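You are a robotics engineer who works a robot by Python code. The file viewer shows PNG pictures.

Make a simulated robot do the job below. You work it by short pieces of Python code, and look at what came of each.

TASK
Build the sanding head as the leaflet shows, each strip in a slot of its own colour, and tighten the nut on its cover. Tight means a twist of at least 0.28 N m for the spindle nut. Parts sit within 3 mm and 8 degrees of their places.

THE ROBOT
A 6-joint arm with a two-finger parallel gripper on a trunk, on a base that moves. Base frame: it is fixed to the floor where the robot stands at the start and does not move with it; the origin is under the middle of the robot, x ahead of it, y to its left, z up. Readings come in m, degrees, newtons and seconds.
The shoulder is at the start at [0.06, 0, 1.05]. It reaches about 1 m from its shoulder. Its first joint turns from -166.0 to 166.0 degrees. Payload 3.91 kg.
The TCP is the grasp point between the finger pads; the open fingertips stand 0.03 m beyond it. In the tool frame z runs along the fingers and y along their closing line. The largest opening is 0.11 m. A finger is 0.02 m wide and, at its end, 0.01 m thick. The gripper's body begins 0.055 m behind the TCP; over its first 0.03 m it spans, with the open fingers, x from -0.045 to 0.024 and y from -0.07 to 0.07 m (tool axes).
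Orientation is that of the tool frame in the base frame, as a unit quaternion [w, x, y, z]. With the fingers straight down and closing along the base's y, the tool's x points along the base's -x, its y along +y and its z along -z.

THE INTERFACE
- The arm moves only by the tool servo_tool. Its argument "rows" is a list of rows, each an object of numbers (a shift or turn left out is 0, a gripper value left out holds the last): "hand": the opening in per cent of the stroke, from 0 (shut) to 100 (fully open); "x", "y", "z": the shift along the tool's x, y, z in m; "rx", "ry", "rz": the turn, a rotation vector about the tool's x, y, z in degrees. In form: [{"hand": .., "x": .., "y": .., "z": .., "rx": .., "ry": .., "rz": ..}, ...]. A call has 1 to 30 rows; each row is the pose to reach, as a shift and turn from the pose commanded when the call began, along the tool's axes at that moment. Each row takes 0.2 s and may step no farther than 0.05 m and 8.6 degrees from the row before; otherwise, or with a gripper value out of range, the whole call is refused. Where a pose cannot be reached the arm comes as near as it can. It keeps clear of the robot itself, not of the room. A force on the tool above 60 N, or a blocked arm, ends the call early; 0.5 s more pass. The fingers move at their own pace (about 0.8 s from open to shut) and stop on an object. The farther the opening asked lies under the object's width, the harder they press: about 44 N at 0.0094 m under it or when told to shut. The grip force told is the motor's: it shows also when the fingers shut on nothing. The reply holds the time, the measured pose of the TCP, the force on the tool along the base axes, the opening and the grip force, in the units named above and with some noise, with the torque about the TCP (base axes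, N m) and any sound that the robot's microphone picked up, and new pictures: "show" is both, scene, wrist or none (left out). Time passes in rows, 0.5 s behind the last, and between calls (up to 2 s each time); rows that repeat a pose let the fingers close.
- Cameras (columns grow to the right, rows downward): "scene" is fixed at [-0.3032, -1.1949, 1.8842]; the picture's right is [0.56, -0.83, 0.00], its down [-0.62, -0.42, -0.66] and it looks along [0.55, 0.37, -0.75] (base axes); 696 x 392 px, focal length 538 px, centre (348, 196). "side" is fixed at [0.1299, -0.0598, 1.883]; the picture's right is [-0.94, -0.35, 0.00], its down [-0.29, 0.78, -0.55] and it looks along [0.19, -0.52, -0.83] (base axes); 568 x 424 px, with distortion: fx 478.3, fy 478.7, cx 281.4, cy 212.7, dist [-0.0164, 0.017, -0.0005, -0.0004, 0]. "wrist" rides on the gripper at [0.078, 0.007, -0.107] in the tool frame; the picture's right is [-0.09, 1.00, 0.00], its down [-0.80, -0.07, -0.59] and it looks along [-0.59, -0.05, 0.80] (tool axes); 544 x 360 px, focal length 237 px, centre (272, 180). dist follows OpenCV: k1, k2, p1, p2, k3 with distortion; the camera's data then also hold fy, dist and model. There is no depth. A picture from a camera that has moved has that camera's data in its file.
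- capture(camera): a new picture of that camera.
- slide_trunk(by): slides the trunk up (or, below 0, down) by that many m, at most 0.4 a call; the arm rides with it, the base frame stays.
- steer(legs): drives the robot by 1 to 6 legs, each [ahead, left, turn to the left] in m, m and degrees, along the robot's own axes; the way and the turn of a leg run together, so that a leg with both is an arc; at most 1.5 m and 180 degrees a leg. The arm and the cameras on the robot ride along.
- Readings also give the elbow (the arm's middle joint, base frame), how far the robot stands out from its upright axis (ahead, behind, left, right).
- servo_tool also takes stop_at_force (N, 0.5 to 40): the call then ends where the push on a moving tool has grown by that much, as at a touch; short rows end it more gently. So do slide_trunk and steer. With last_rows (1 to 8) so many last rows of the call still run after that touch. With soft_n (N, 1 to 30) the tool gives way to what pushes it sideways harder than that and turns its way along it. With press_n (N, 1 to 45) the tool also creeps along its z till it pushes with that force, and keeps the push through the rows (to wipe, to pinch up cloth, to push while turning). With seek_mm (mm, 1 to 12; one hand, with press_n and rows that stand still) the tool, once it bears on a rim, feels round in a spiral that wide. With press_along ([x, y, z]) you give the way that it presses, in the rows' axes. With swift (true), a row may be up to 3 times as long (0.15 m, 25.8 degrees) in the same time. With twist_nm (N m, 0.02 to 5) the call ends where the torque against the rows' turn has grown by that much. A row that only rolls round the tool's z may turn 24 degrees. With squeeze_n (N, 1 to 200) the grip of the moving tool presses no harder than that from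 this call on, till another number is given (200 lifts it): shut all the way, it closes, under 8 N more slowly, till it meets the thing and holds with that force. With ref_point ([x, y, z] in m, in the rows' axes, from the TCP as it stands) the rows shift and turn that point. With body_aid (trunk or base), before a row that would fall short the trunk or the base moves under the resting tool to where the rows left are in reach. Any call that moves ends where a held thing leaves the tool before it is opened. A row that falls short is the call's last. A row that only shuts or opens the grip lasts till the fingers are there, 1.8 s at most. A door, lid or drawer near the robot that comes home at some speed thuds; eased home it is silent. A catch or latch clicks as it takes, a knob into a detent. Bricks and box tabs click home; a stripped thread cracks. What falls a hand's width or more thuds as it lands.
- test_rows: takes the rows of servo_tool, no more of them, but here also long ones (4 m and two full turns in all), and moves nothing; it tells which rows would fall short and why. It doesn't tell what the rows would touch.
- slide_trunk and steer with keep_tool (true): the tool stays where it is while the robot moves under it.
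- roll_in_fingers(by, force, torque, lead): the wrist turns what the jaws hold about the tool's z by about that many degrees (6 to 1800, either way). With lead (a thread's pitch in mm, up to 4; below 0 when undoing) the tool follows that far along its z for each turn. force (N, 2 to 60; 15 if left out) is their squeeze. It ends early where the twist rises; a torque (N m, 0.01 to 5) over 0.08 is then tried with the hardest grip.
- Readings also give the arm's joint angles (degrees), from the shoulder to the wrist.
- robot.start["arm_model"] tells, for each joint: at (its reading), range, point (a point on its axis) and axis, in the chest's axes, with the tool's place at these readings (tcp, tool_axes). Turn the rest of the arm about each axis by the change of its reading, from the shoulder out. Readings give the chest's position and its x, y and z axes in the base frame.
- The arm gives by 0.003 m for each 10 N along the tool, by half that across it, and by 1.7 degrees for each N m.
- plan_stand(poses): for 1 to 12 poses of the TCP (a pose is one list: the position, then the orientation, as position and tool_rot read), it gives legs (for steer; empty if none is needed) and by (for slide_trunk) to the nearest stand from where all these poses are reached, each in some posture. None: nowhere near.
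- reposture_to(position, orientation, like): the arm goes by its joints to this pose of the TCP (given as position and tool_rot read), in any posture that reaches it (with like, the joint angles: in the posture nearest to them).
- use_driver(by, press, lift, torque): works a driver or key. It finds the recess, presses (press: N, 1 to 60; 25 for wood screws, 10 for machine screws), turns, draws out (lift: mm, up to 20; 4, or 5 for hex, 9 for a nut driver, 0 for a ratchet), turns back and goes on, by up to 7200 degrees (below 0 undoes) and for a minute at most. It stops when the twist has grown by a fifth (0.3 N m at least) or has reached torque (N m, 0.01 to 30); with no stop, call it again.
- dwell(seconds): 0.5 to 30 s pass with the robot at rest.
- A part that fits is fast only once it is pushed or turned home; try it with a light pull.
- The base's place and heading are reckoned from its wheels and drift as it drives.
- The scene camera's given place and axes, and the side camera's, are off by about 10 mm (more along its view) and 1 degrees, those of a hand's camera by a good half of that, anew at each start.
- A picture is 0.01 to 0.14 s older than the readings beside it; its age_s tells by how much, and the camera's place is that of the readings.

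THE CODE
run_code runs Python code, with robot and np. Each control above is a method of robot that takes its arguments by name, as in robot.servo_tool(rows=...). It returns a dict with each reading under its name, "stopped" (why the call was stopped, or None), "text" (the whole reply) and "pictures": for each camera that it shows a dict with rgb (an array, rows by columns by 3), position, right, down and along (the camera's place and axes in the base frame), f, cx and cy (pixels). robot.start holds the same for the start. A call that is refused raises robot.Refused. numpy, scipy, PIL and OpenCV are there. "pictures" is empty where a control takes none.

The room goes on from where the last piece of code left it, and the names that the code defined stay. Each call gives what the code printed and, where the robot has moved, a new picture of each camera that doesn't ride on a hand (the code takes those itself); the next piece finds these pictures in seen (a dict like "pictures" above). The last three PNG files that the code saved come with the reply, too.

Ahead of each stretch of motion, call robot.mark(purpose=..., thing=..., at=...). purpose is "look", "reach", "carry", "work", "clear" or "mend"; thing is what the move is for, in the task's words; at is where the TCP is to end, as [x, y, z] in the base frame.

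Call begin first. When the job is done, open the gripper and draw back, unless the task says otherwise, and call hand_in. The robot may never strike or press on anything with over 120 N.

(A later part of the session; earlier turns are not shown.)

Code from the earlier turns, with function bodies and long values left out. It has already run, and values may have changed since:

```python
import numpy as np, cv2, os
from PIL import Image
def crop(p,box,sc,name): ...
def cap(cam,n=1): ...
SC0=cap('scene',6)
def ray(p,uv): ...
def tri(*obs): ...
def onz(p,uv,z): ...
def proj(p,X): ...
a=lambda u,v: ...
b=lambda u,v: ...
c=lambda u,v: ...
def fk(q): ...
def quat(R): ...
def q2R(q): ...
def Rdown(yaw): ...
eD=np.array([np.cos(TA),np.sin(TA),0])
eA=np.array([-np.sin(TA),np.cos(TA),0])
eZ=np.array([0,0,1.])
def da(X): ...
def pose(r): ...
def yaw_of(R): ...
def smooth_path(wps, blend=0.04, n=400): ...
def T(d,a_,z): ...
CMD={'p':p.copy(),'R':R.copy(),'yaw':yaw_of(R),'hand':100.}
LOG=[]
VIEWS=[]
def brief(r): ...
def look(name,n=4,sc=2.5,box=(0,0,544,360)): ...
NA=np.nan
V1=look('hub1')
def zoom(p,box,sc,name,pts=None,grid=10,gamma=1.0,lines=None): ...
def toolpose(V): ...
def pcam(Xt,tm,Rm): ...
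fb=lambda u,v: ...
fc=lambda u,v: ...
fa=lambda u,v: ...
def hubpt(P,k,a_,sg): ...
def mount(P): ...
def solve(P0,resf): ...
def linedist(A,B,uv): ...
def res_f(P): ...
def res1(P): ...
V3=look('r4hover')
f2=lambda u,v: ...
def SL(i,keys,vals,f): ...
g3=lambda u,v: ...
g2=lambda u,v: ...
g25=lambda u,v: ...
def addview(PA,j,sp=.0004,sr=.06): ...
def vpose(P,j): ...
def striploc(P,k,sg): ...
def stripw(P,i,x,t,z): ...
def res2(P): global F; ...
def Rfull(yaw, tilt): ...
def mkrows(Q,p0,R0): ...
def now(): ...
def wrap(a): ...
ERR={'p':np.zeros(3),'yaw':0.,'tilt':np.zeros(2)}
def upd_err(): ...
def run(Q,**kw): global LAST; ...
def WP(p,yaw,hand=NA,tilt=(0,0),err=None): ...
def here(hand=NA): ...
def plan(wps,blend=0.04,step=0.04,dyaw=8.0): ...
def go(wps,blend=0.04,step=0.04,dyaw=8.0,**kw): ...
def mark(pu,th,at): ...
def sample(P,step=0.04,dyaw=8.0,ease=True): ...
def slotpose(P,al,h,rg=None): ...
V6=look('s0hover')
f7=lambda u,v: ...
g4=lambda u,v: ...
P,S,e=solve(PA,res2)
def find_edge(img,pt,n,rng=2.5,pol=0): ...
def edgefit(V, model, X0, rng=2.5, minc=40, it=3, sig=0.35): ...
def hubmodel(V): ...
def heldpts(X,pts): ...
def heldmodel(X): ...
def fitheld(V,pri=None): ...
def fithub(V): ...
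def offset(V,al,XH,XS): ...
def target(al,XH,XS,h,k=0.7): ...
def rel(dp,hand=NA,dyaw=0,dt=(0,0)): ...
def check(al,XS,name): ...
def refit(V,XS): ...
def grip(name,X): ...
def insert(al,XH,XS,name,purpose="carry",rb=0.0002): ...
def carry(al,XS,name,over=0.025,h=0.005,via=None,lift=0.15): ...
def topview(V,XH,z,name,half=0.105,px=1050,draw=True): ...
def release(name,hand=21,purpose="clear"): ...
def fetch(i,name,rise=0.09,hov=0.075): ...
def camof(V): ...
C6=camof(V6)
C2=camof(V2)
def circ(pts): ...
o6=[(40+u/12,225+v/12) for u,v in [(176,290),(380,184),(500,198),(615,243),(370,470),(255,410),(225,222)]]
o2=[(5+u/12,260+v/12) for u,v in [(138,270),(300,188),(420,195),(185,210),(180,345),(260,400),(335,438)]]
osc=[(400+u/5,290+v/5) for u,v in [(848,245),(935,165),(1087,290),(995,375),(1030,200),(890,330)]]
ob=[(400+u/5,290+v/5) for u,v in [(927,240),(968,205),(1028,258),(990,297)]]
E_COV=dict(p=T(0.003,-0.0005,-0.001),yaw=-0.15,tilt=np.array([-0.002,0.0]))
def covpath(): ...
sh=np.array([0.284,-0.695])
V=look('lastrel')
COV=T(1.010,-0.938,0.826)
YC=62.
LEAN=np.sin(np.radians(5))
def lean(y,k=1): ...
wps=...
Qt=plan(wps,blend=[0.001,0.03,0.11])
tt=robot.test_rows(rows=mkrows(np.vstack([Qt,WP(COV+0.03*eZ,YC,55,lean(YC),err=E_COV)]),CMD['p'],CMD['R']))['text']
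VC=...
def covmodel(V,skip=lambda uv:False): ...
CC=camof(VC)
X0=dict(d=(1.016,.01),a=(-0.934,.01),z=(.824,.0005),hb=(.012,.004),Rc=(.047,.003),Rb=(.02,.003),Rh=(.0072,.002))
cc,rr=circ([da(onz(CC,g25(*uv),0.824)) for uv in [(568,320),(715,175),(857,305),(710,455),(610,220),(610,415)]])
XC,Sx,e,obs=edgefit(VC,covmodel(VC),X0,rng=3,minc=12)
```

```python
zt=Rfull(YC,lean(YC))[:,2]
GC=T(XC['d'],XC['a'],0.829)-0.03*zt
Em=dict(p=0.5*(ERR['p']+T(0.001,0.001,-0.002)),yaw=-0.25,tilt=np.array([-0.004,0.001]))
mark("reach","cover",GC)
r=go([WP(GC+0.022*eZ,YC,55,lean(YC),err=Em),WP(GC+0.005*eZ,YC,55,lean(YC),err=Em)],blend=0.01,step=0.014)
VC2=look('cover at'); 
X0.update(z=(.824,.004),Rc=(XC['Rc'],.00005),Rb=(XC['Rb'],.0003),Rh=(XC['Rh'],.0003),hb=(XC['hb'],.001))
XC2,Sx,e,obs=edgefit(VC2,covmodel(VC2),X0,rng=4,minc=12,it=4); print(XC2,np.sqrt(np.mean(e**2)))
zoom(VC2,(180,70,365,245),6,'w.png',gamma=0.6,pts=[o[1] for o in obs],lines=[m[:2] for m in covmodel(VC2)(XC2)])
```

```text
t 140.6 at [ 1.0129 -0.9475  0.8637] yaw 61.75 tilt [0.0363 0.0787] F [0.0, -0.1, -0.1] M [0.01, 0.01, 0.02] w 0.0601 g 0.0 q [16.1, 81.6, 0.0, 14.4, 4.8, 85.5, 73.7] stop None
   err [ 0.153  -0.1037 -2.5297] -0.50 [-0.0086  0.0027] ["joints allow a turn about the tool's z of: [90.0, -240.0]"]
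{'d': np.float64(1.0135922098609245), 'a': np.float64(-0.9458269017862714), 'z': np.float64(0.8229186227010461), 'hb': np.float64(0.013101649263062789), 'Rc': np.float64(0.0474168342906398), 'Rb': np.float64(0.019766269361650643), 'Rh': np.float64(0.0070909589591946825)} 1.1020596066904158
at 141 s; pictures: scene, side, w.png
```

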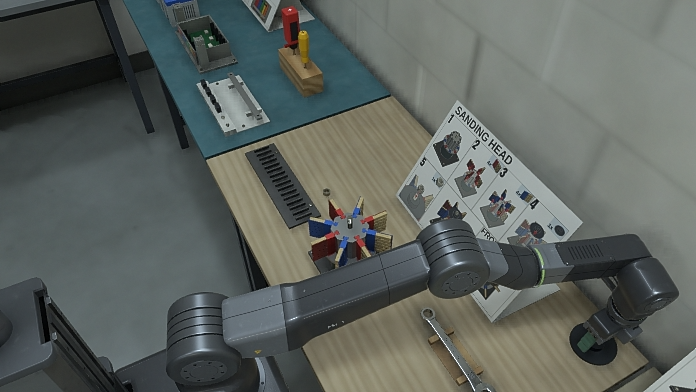

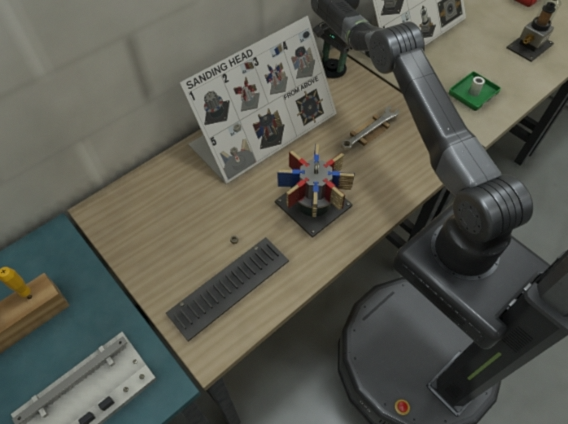

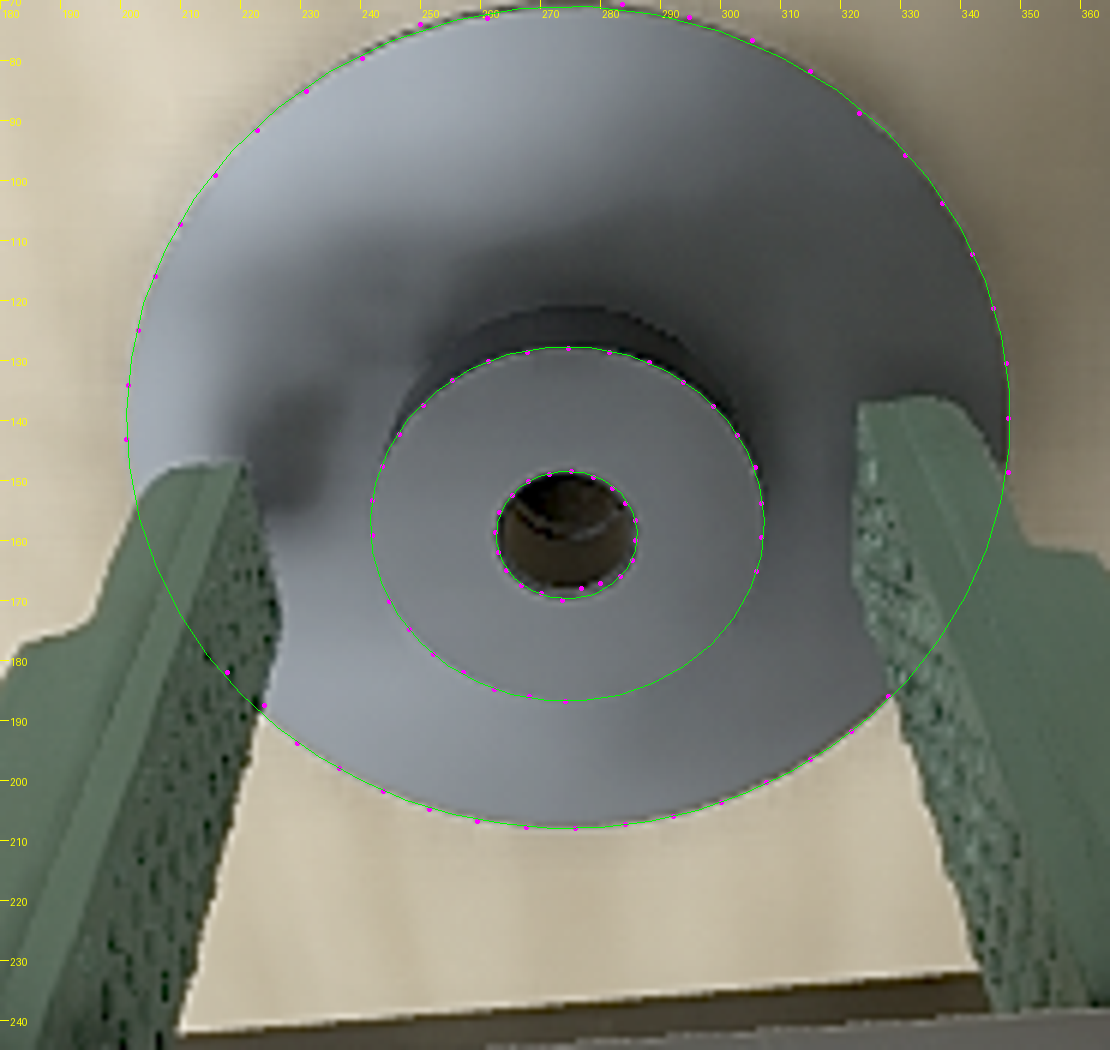

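```python
d=T(0.0008,-0.0006,-0.007)
mark("reach","cover",CMD['p']+d)
r=run(np.array([rel(d*0.7,48),rel(d,45),rel(d,0)]),squeeze_n=40)
VC3=look('cover grip')
X0.update(d=(XC2['d'],.005),a=(XC2['a'],.005),z=(XC2['z'],.003))
XC3,Sx,e,obs=edgefit(VC3,covmodel(VC3),X0,rng=4,minc=12,it=4); print(XC3,np.sqrt(np.mean(e**2)))
zoom(VC3,(180,70,365,245),6,'w.png',gamma=0.6,pts=[o[1] for o in obs],lines=[m[:2] for m in covmodel(VC3)(XC3)])
p,R=toolpose(VC3); print(R.T@(T(XC3['d'],XC3['a'],XC3['z'])-p), R.T@eZ)
```

```text
t 142.3 at [ 1.0134 -0.9473  0.8565] yaw 62.22 tilt [0.0363 0.0771] F [-1.1, 0.2, -0.1] M [-0.08, -0.03, 0.0] w 0.0385 g 43.8 q [16.2, 82.2, 0.0, 14.1, 4.8, 85.0, 73.2] stop None
   err [-0.1675  0.7249 -2.7463] -0.03 [-0.0087  0.0011] ["joints allow a turn about the tool's z of: [90.0, -240.0]"]
{'d': np.float64(1.0131939850992677), 'a': np.float64(-0.9448963649192089), 'z': np.float64(0.8228011981880573), 'hb': np.float64(0.013353664032763744), 'Rc': np.float64(0.04741784884255501), 'Rb': np.float64(0.019723303394121292), 'Rh': np.float64(0.007070522350363244)} 1.1317752351389838
[-0.0005 -0.      0.0338] [ 0.0851 -0.0038 -0.9964]
at 142 s; pictures: scene, side, w.png
```

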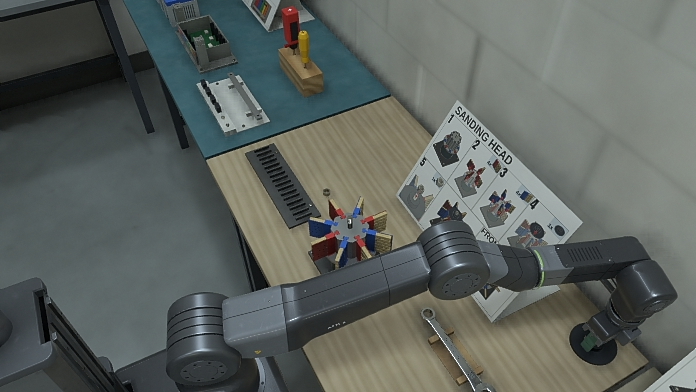

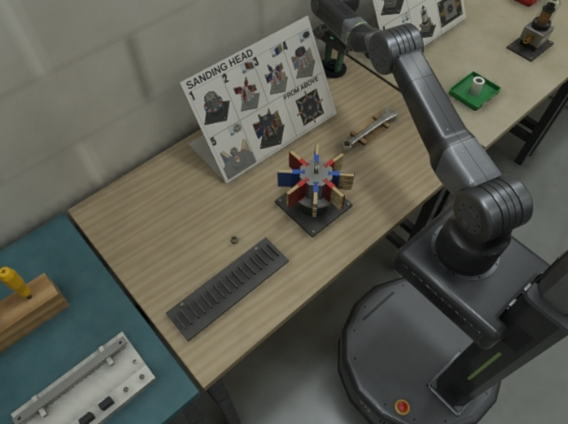

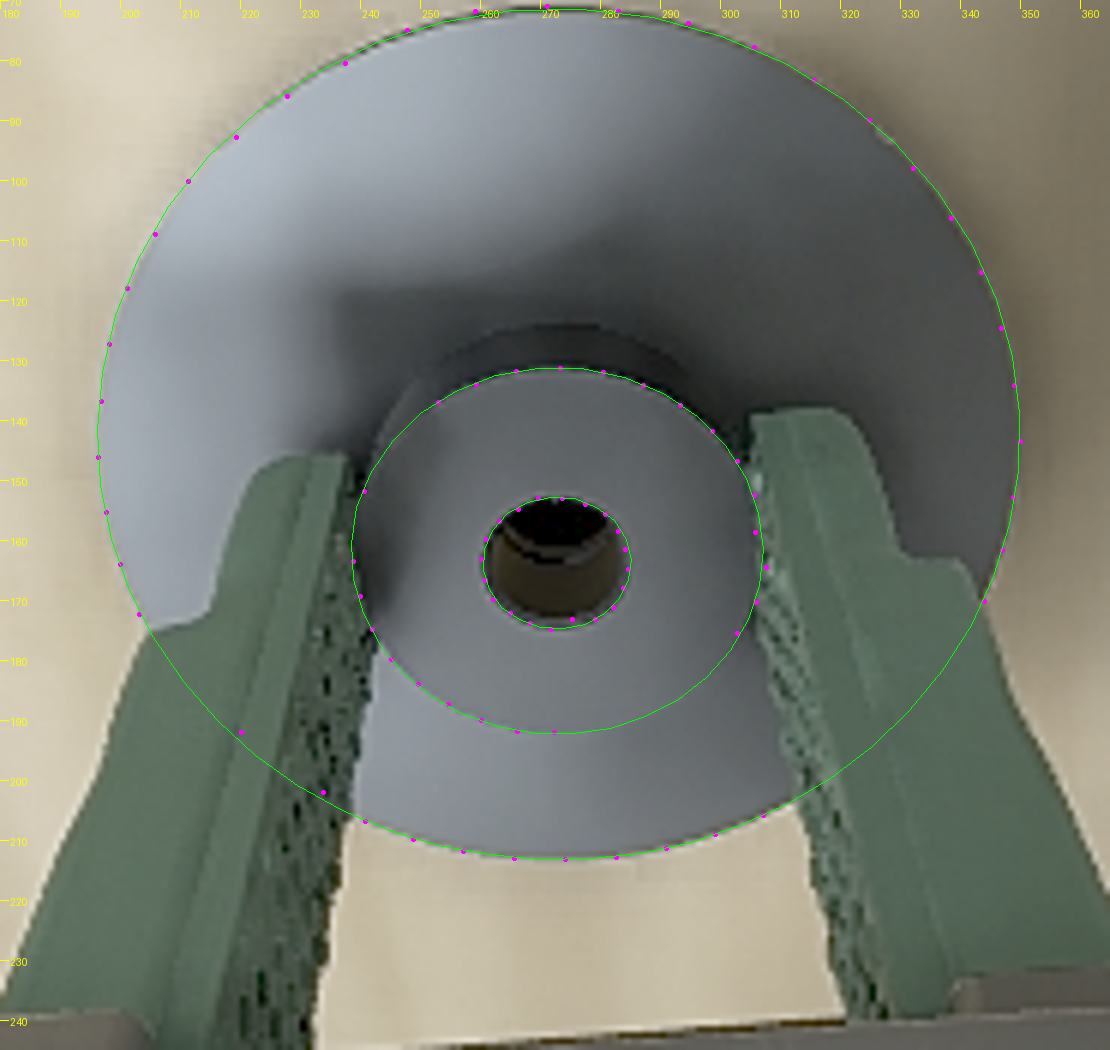

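```python
CT=R.T@(T(XC3['d'],XC3['a'],XC3['z'])-p); CN=R.T@eZ
Rt=Rfull(YC,lean(YC,0.98))
HC=T(0.6495,-0.5290,0.9587)
pt=HC+(P['sp']+0.005+0.003)*eZ-Rt@CT; print(da(pt))
E_HUB=dict(p=T(0.0012,0.0008,-0.0007),yaw=-0.1,tilt=np.array([-0.002,0.0005]))
mark("carry","cover onto the spindle",pt-0.039*eZ)
wps=[rel(0.012*eZ),rel(T(-0.003,-0.003,0.07)),WP(T(0.74,-0.965,1.03),YC,NA,lean(YC),err=E_HUB),WP(pt+0.025*eZ,YC,NA,lean(YC,.98),err=E_HUB),WP(pt+0.0008*eZ,YC,NA,lean(YC,.98),err=E_HUB)]
Q=np.vstack([plan(wps,blend=[0.001,0.03,0.13,0.02]),WP(pt,YC,NA,lean(YC,.98),err=E_HUB)]); print(len(Q))
r=run(Q)
VC4=look('cover over hub'); zoom(VC4,(110,0,440,250),4,'w.png',gamma=0.7)
```

```text
[ 0.6495 -0.5314  1.0344]
23
t 148.0 at [ 0.6495 -0.5307  1.0328] yaw 62.19 tilt [0.0378 0.0769] F [-0.5, -0.6, -1.3] M [0.01, 0.01, 0.04] w 0.0385 g 43.8 q [-30.9, 20.5, 0.0, 100.2, 5.2, 56.9, 118.0] stop None
   err [ 1.1409  1.4774 -2.2814] 0.09 [-0.0043  0.002 ] ["joints allow a turn about the tool's z of: [50.0, -290.0]"]
at 148 s; pictures: scene, side, w.png
```

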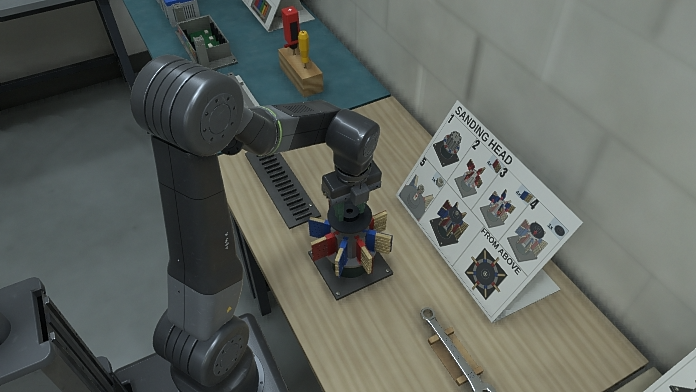

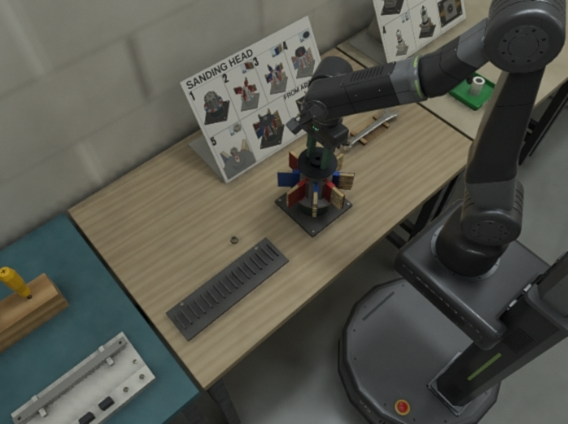

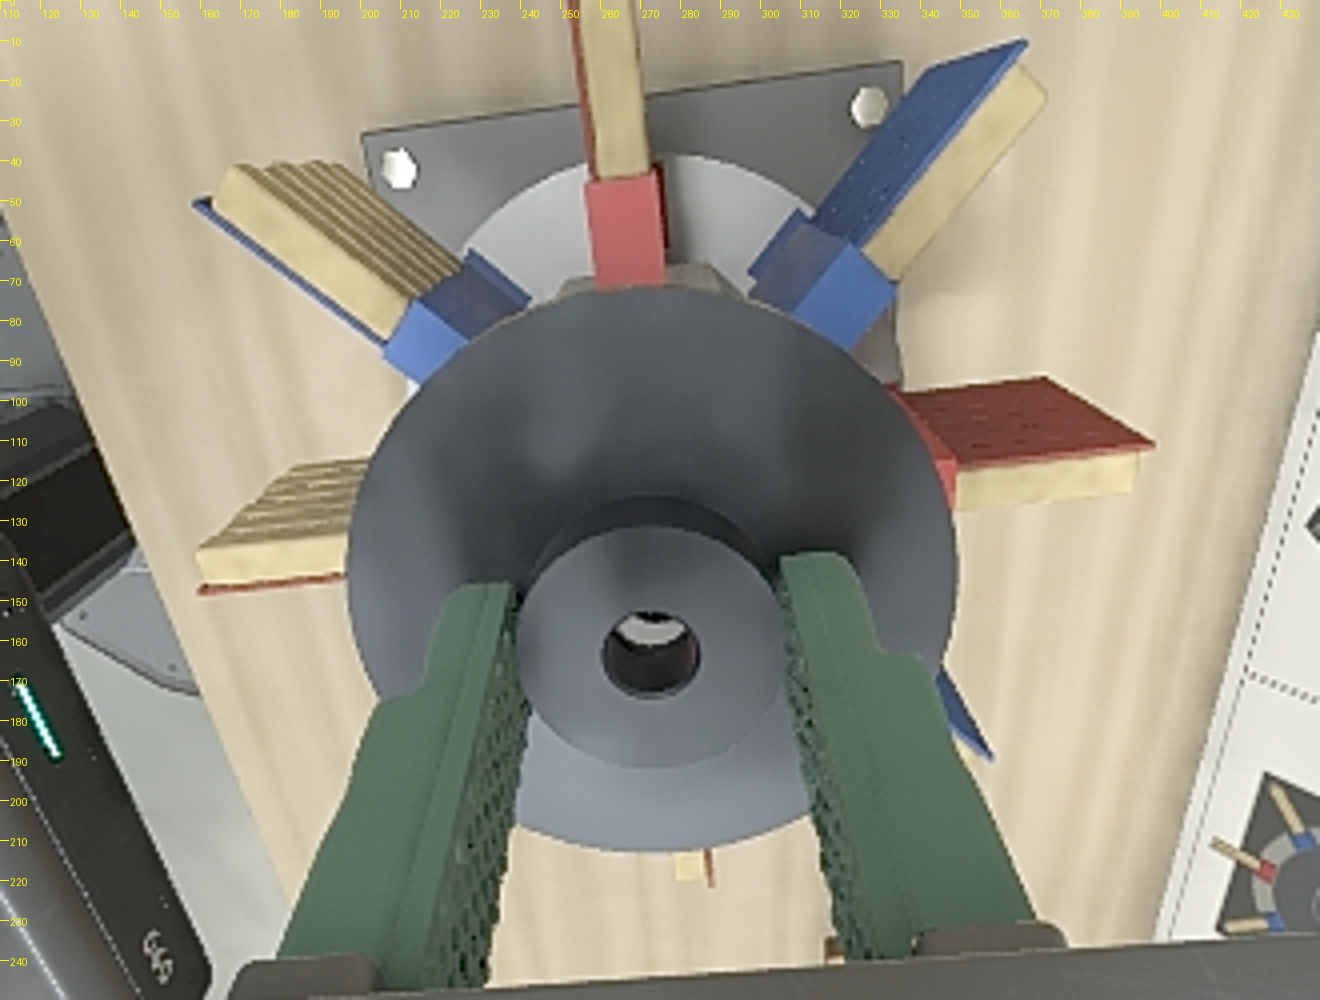

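```python
def hubfrom(V,pts):
    p,R=toolpose(V);tm,Rm=mount(P)
    def rf(X):
        Pq=dict(P);Pq.update(X);o=[]
        for k,al,sg,uv in pts:
            if k=='sb':
                an=np.radians(al+X['hy']);r_,t=0.0584,0.006*sg;Xw=T(X['hd']+r_*np.cos(an)-t*np.sin(an),X['ha']+r_*np.sin(an)+t*np.cos(an),X['hz']-0.001);sg_=0.7
            else: Xw=hubpt(Pq,k,al,sg);sg_=0.4
            o+=list((pcam((Xw-p)@R,tm,Rm)[0]-uv)/sg_)
        return o
    X,Sx,e=solve(dict(hd=(.65,.005),ha=(-.528,.005),hz=(.9587,.001),hy=(1.4,.2)),rf);print(X,e.round(1));return X
f4=lambda u,v:(110+u/4,v/4)
XH=hubfrom(VC4,[(k,al,sg,f4(u,v)) for k,al,sg,u,v in [('plate',90,1,360,133),('plate',90,-1,903,60),('mo',135,-1,470,248),('mi',135,-1,531,297),('mo',45,1,798,208),('mi',45,1,746,271),('octb',90,1,570,280),('octb',90,-1,713,264),('mo',90,-1,664,160),('sb',90,1,585,181),('sb',90,-1,657,173),('sb',135,-1,414,296),('sb',135,1,382,353),('sb',45,1,852,241),('sb',45,-1,897,288)]])
p,R=toolpose(VC4); cpos=p+R@CT; print(da(cpos),R@CN)
X0.update(d=(da(cpos)[0],.005),a=(da(cpos)[1],.005),z=(cpos[2],.003))
XC4,Sx,e,obs=edgefit(VC4,covmodel(VC4),X0,rng=2,minc=12,it=3); print(XC4)
```

```text
{'hd': np.float64(0.6503282162881617), 'ha': np.float64(-0.5283210938850766), 'hz': np.float64(0.9585460696467657), 'hy': np.float64(1.3896791479909436)} [ 0.2  0.2  0.4  0.2  0.9 -0.2  0.9  0.7  1.  -1.   1.8  0.4 -1.5 -0.6 -2.  -1.6 -0.2  0.5 -0.9  1.6 -0.4  1.1  0.2 -0.7 -1.1 -0.5 -1.  -0.2  0.8  0.5]
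[ 0.6493 -0.5283  0.9992] [-0.0015  0.0002  1.    ]
{'d': np.float64(0.6493530613372779), 'a': np.float64(-0.5283134767388886), 'z': np.float64(0.9990952071539436), 'hb': np.float64(0.013528102376951004), 'Rc': np.float64(0.047417234077965484), 'Rb': np.float64(0.019740457881434414), 'Rh': np.float64(0.007126585326103599)}
at 148 s; pictures: none, as the robot has not moved
```

```python
c=T(0.0008,0,0)
mark("carry","cover onto the spindle",CMD['p']+c-0.038*eZ)
Q=[rel(c-z*eZ) for z in (0.0005,0.002,0.005,0.009,0.02,0.031,0.035,0.037,0.039,0.041,0.043,0.045)]
z0=CMD['p'][2];ERR['p'][2]=-0.0012
r=run(np.array(Q),stop_at_force=6)
if r['stopped']: CMD['p'][:2]=Q[-1][:2]; upd_err()
print((z0-CMD['p'][2])*1000)
VC5=look('cover on'); zoom(VC5,(110,0,440,250),4,'w.png',gamma=0.7)
```

```text
t 151.1 at [ 0.6502 -0.5318  0.9971] yaw 62.26 tilt [0.0373 0.0771] F [0.0, 1.3, -1.8] M [-0.03, 0.03, -0.01] w 0.0385 g 43.9 q [-30.7, 24.2, 0.0, 102.6, 5.6, 50.8, 117.1] stop stopped in row 11: the force on the tool changed by as much as was asked; the commanded pose now lies on the row's line, as far along as the tool got
   err [ 1.1409  1.4774 -1.2   ] 0.16 [-0.0048  0.0022] ["joints allow a turn about the tool's z of: [50.0, -290.0]", "stopped in row 11: the force on the tool changed by as much as was asked; the commanded pose now lies on the row's line, as far along as the tool got"]
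36.77849880593731
at 151 s; pictures: scene, side, w.png
```

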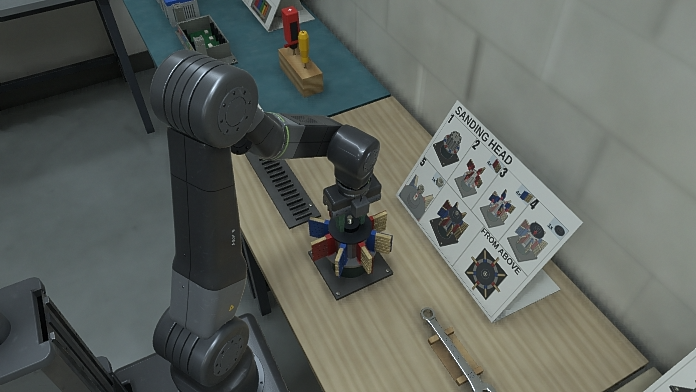

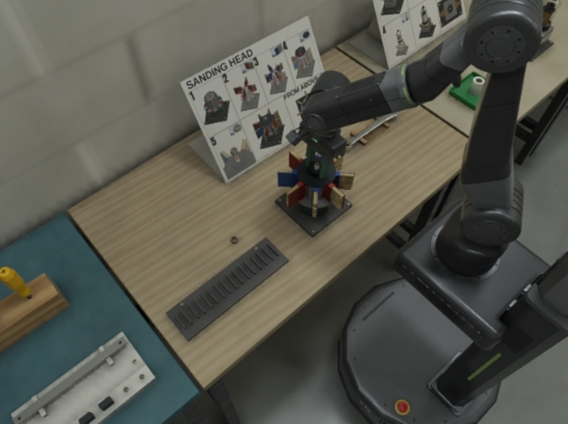

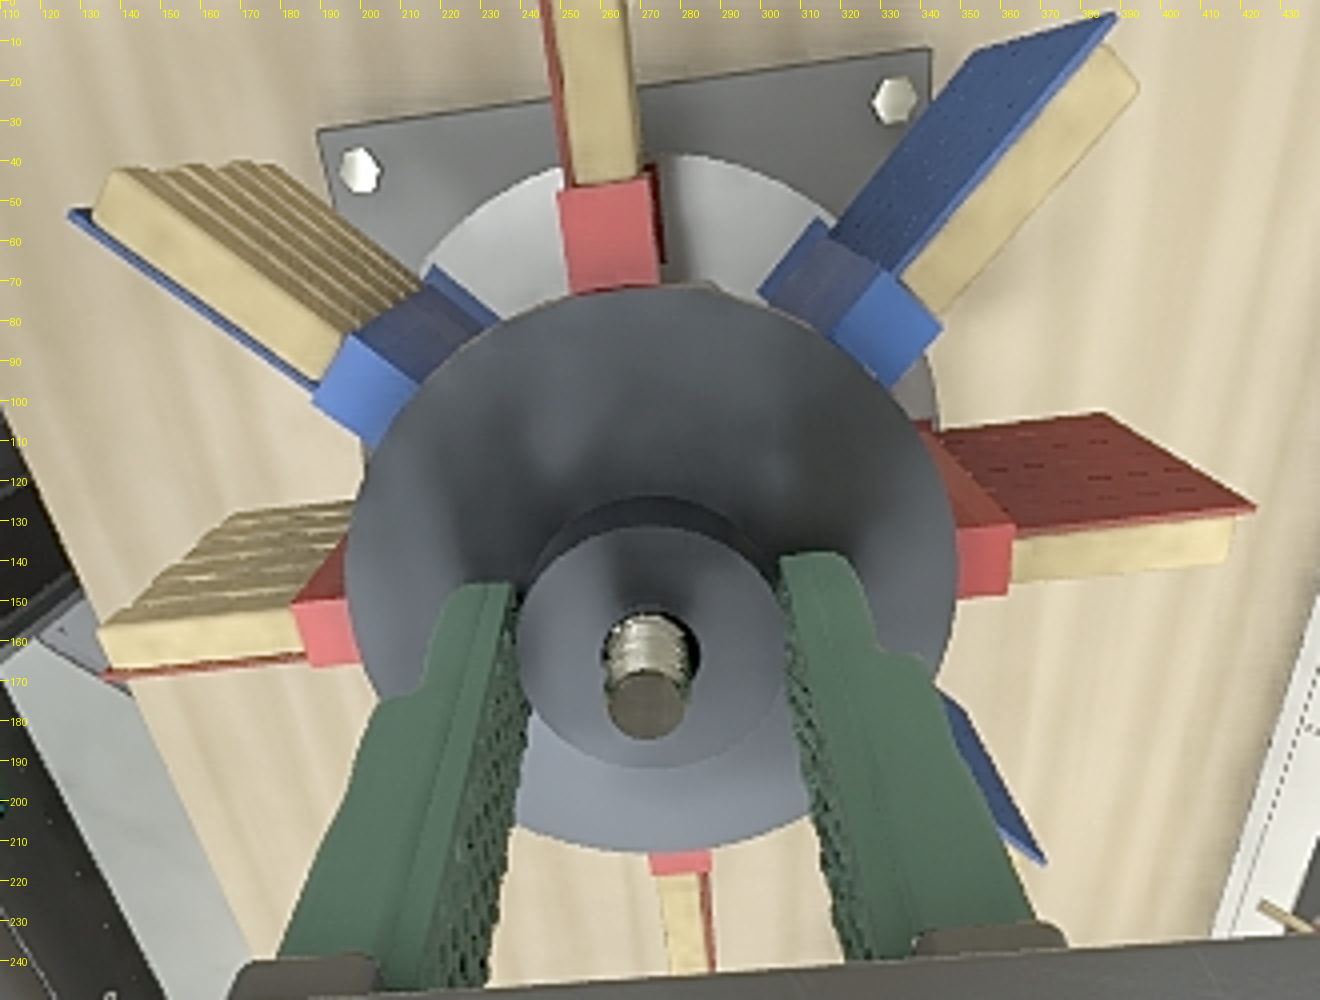

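```python
def rect(V,c,half,px):
    p,R=toolpose(V);tm,Rm=mount(P);g=(np.arange(px)+.5)/px*2*half-half;gx,gy=np.meshgrid(g,g)
    Xw=c+gx[...,None]*eD-gy[...,None]*eA
    uv=pcam((Xw.reshape(-1,3)-p)@R,tm,Rm).reshape(px,px,2)-0.5
    return cv2.remap(V['rgb'],uv[...,0].astype(np.float32),uv[...,1].astype(np.float32),cv2.INTER_CUBIC)
byname=lambda n:[v for v in VIEWS if v['name']==n][-1]
NUT=T(0.697,-0.298,0.830)
vs=[V1,V3,V6,byname('second blue strip home'),byname('second blue strip hover'),byname('second red strip hover')]
ims=[rect(v,NUT,0.02,400) for v in vs]
Image.fromarray(np.vstack([np.hstack(ims[:3]),np.hstack(ims[3:])])).save('a.png')
zoom(VC5,(245,140,300,195),18,'b.png')
```

```text
at 151 s; pictures: a.png, b.png
```

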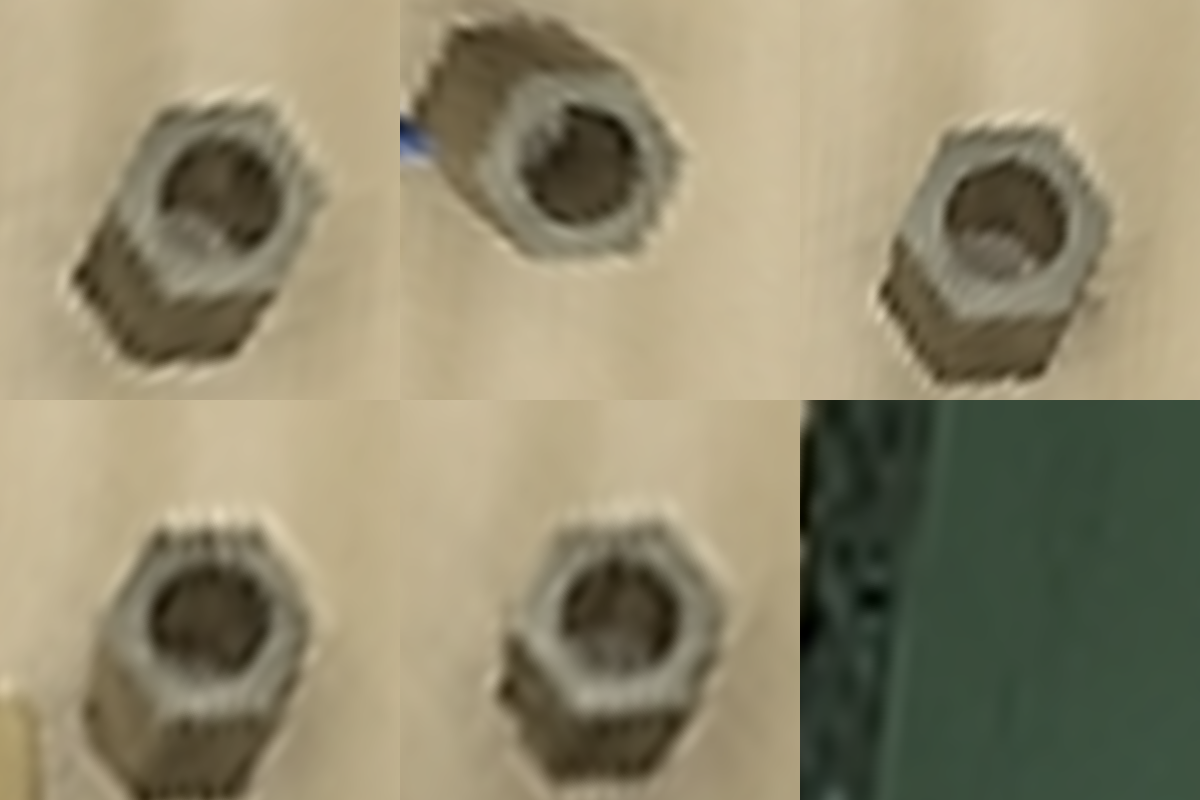

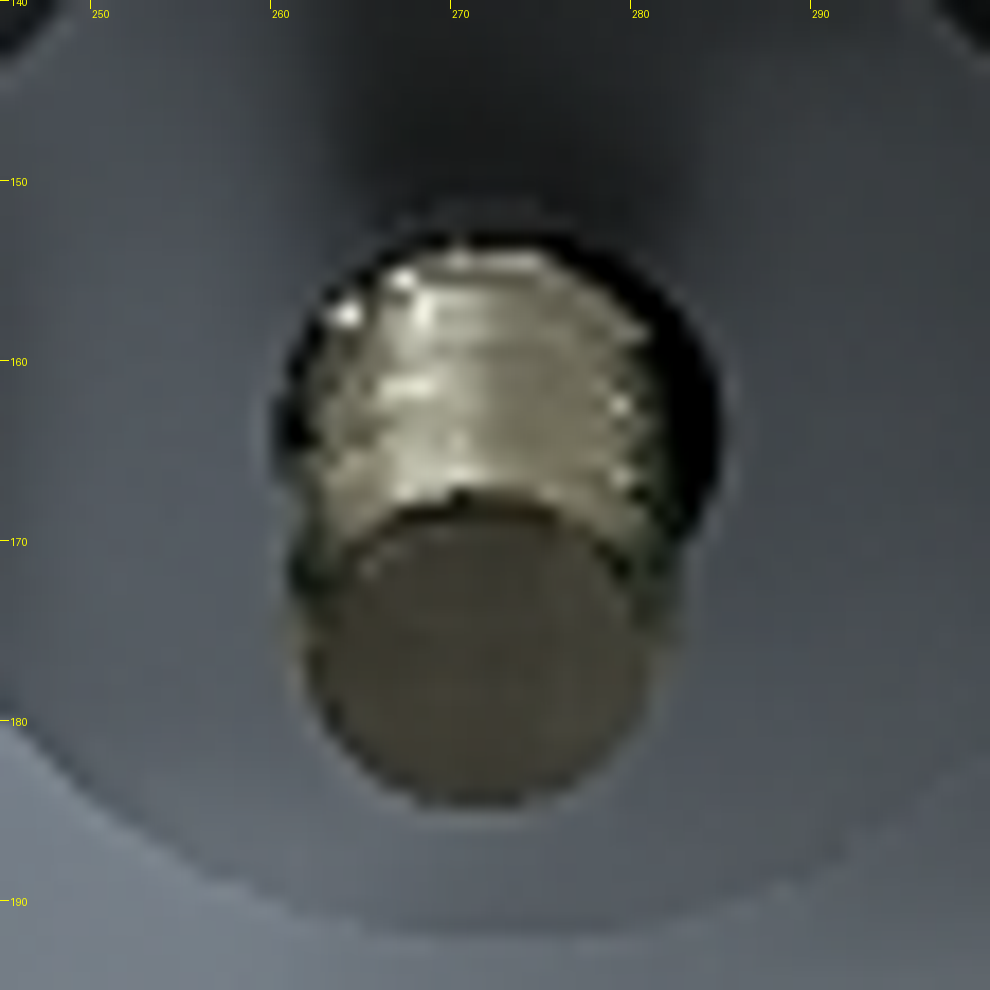

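```python
mark("clear","cover",CMD['p']+0.05*eZ)
r=run(np.array([rel(0*eZ,48)]))
VC6=look('cover released'); zoom(VC6,(110,0,440,250),3,'a.png',gamma=0.7)
NUT=T(0.698,-0.2975,0.829); YN=156.6
E_NUT=dict(p=T(0.002,0.0015,-0.0005),yaw=-0.12,tilt=np.array([-0.002,-0.002]))
mark("reach","spindle nut",NUT+0.022*eZ)
r=go([rel(0.02*eZ,48),rel(0.058*eZ,48),WP(NUT+0.18*eZ,YN-15,34,err=E_NUT),WP(NUT+0.09*eZ,YN,32,err=E_NUT),WP(NUT+0.052*eZ,YN,32,err=E_NUT)],blend=[0.001,0.015,0.06,0.001])
VN=look('nut hover'); zoom(VN,(200,80,340,200),8,'w.png',gamma=0.8)
```

```text
t 151.9 at [ 0.6504 -0.5323  0.9967] yaw 62.25 tilt [0.0368 0.0771] F [-0.7, 0.2, -0.2] M [-0.03, -0.01, -0.03] w 0.0525 g 0.0 q [-30.6, 24.3, 0.0, 102.6, 5.6, 50.8, 117.1] stop None
   err [ 1.2667 -0.1017 -1.6756] 0.15 [-0.0053  0.0022] ['mean force: [-0.16, 0.96, -0.24]', "joints allow a turn about the tool's z of: [50.0, -290.0]"]
t 155.8 at [ 0.6974 -0.2981  0.8795] yaw 156.54 tilt [-0.002  -0.0009] F [-0.5, -0.6, 0.5] M [0.0, 0.01, -0.01] w 0.0345 g 0.1 q [-50.0, 53.0, 0.0, 75.4, 0.1, 51.6, 45.3] stop None
   err [ 1.3531  0.9332 -1.9988] -0.18 [-0.004  -0.0029] ["joints allow a turn about the tool's z of: [120.0, -210.0]"]
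at 156 s; pictures: scene, side, a.png, w.png
```

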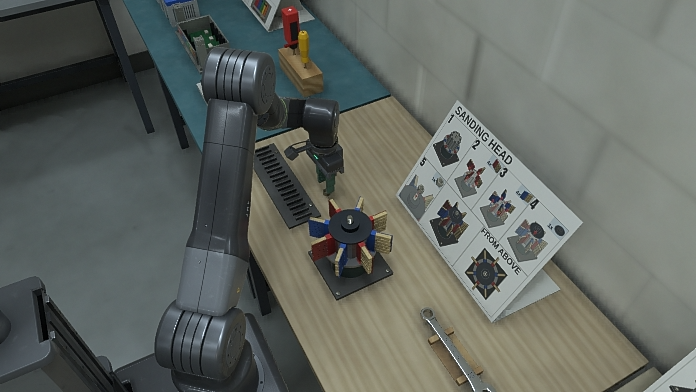

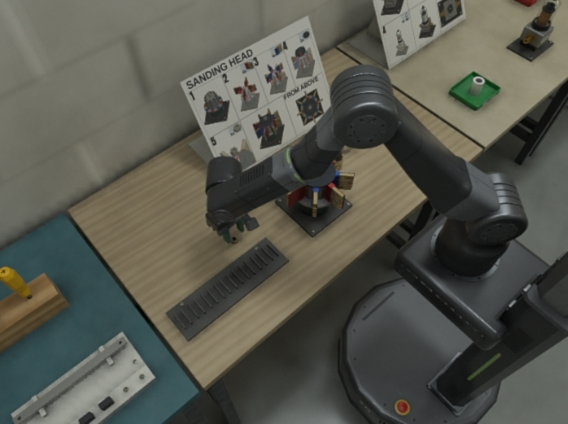

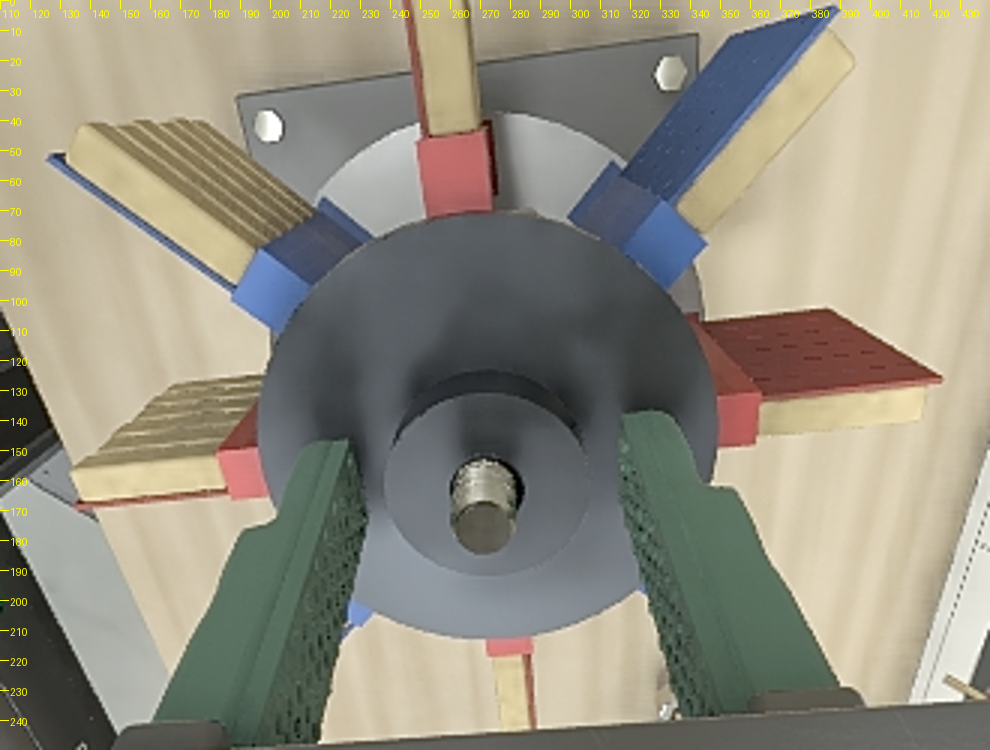

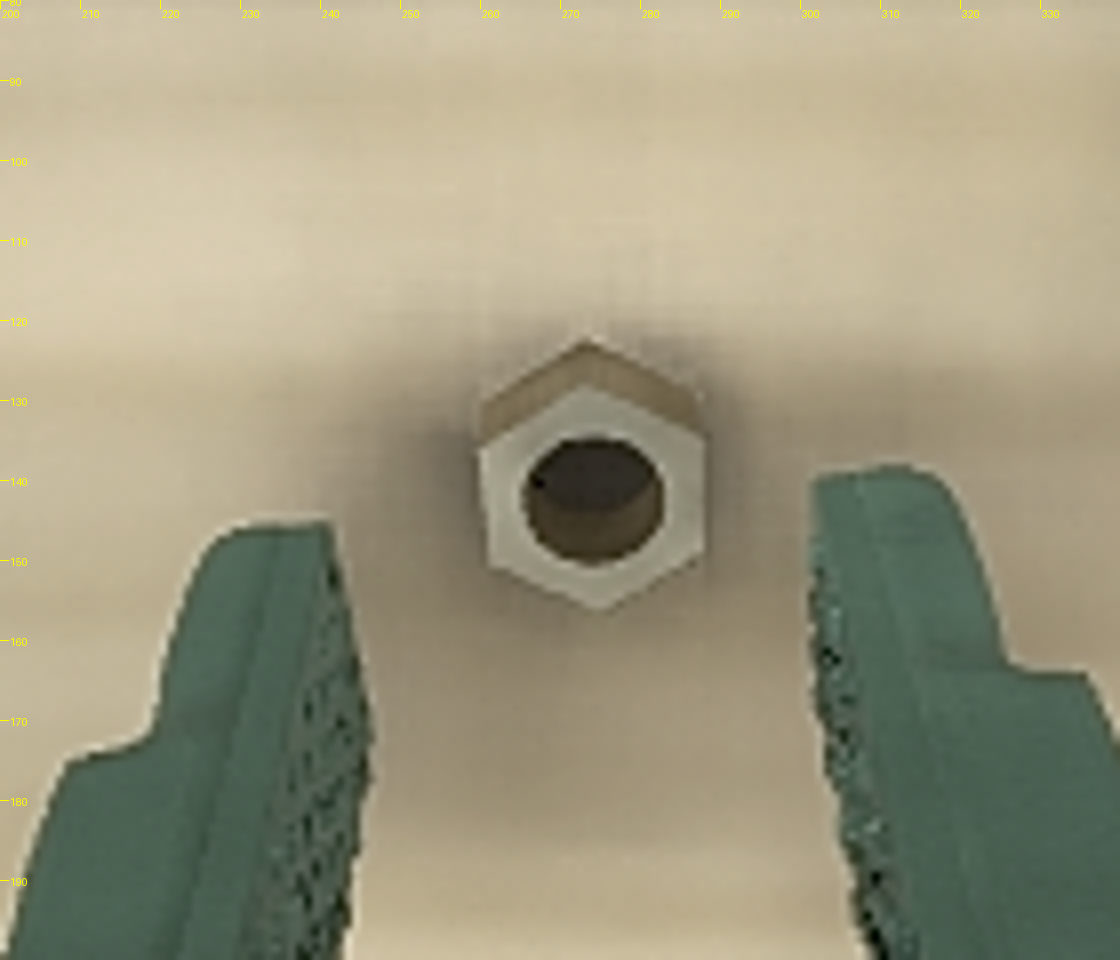

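```python
D=np.array([R_.T@(p_-np.array(r_['position'])) for c_,r_,p_,R_ in [l for l in LOG if len(l)==4]])
Dw=np.array([(p_-np.array(r_['position'])) for c_,r_,p_,R_ in [l for l in LOG if len(l)==4]])
print('camera-derived minus reading, tool axes',D.mean(0)*1000,D.std(0)*1000,len(D),'world',Dw.mean(0)*1000)
# hub centre in commanded coordinates, per hover view
rowsA=[];rowsb=[]
import io,contextlib
for V in VIEWS:
    if V['name'].endswith('strip hover') or V['name'] in('s0hover','s0b'):
        with contextlib.redirect_stdout(io.StringIO()): XHv,_=fithub(V)
        p,R=toolpose(V);ht=R.T@(T(XHv['hd'],XHv['ha'],XHv['hz'])-p);c=V['cmd'];Rc=Rfull(c['yaw']-0.2,c['tilt']+np.array([-0.001,0.]))
        hc=c['p']+Rc@ht; print(V['name'],round(c['yaw']),da(hc))
        rowsA.append(np.c_[np.eye(2),-Rc[:2,:2]]);rowsb.append(hc[:2])
x=np.linalg.lstsq(np.vstack(rowsA),np.concatenate(rowsb),rcond=None)[0];print('hub in cmd',da(np.r_[x[:2],0]),'finger centre rel. turning axis',x[2:]*1000)
def nutfit(V,pts,bot,z=(0.829,.002),Rn=(.01085,.0005)):
    p,R=toolpose(V);tm,Rm=mount(P)
    def rf(X):
        an=np.radians(X['y']+180-60*np.arange(6));W=T(X['d'],X['a'],X['z'])+X['R']*(np.cos(an)[:,None]*eD+np.sin(an)[:,None]*eA);W=np.vstack([W,W[0]-X['h']*eZ])
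        return ((pcam((W-p)@R,tm,Rm)-np.array(pts+[bot]))/0.3).ravel()
    c=da(p+R@np.array([0,0,0.03]))
    X,Sx,e=solve(dict(d=(c[0],.01),a=(c[1],.01),z=z,R=Rn,y=(wrap(yaw_of(R)-151.6),10),h=(.01,.003)),rf);print(X,e.round(1),'in tool',R.T@(T(X['d'],X['a'],X['z'])-p));return X
fn=lambda u,v:(200+u/8,80+v/8)
XN=nutfit(VN,[fn(*q) for q in [(587,385),(706,432),(707,554),(600,612),(489,567),(477,450)]],fn(587,338))
```

```text
camera-derived minus reading, tool axes [-0.5996 -0.0803  0.5642] [1.0546 1.0103 0.8419] 53 world [ 0.8523  0.4175 -0.5566]
s0hover 153 [ 0.6494 -0.5285  0.9604]
s0b 153 [ 0.6491 -0.5288  0.9603]
second red strip hover 243 [ 0.6495 -0.5286  0.9583]
third red strip hover 333 [ 0.6481 -0.5289  0.959 ]
fourth red strip hover 63 [ 0.6503 -0.5294  0.9591]
first blue strip hover 288 [ 0.6476 -0.5304  0.9594]
second blue strip hover 198 [ 0.6494 -0.5285  0.9594]
third blue strip hover 18 [ 0.6488 -0.5303  0.9597]
fourth blue strip hover 108 [ 0.6488 -0.5294  0.9583]
hub in cmd [ 0.649  -0.5293  0.    ] finger centre rel. turning axis [ 0.4595 -0.437 ]
{'d': np.float64(0.6984230361926086), 'a': np.float64(-0.29705602993593316), 'z': np.float64(0.8292019324958967), 'R': np.float64(0.011018668626514504), 'y': np.float64(2.9048286448003813), 'h': np.float64(0.009196856961160666)} [-0.  -1.2 -0.6  2.   0.2 -0.4  0.6  0.7  0.  -0.7  0.2  0.1 -0.4 -0. ] in tool [-0.0012  0.001   0.0503]
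at 156 s; pictures: none, as the robot has not moved
```

```python
d=CMD['R']@np.array([-0.0008,0.001,0]);d[2]=0
mark("reach","spindle nut",CMD['p']+d-0.028*eZ)
r=run(np.array([rel(d-z*eZ,h_,-2.0,(0.001,0)) for z,h_ in ((0.008,32),(0.018,29),(0.025,29),(0.028,29))]),stop_at_force=4)
VN2=look('nut at'); zoom(VN2,(225,115,325,200),10,'a.png',gamma=0.7)
if not r['stopped']:
    r=run(np.array([rel(0*eZ,0)]),squeeze_n=25)
    VN3=look('nut grip'); zoom(VN3,(225,115,325,200),10,'w.png',gamma=0.7)
```

```text
t 157.5 at [ 0.7011 -0.2976  0.8532] yaw 154.55 tilt [0.004  0.0035] F [-0.4, 0.1, 0.2] M [0.02, -0.04, 0.01] w 0.0315 g 0.0 q [-49.9, 55.8, 0.0, 75.3, 0.3, 48.5, 47.3] stop None
   err [ 4.3812  0.2963 -0.2675] -0.17 [0.001  0.0015] ["joints allow a turn about the tool's z of: [120.0, -220.0]"]
t 158.9 at [ 0.7    -0.2969  0.8515] yaw 154.47 tilt [-0.0042  0.0013] F [0.0, -0.2, 0.1] M [0.04, 0.0, 0.03] w 0.0182 g 26.0 q [-49.9, 56.0, 0.0, 74.9, 0.3, 49.2, 47.3] stop None
   err [ 3.2681  1.025  -2.0323] -0.25 [-0.0072 -0.0007] ['mean force: [-0.13, 0.24, -0.18]', "joints allow a turn about the tool's z of: [120.0, -220.0]"]
at 159 s; pictures: scene, side, a.png, w.png
```

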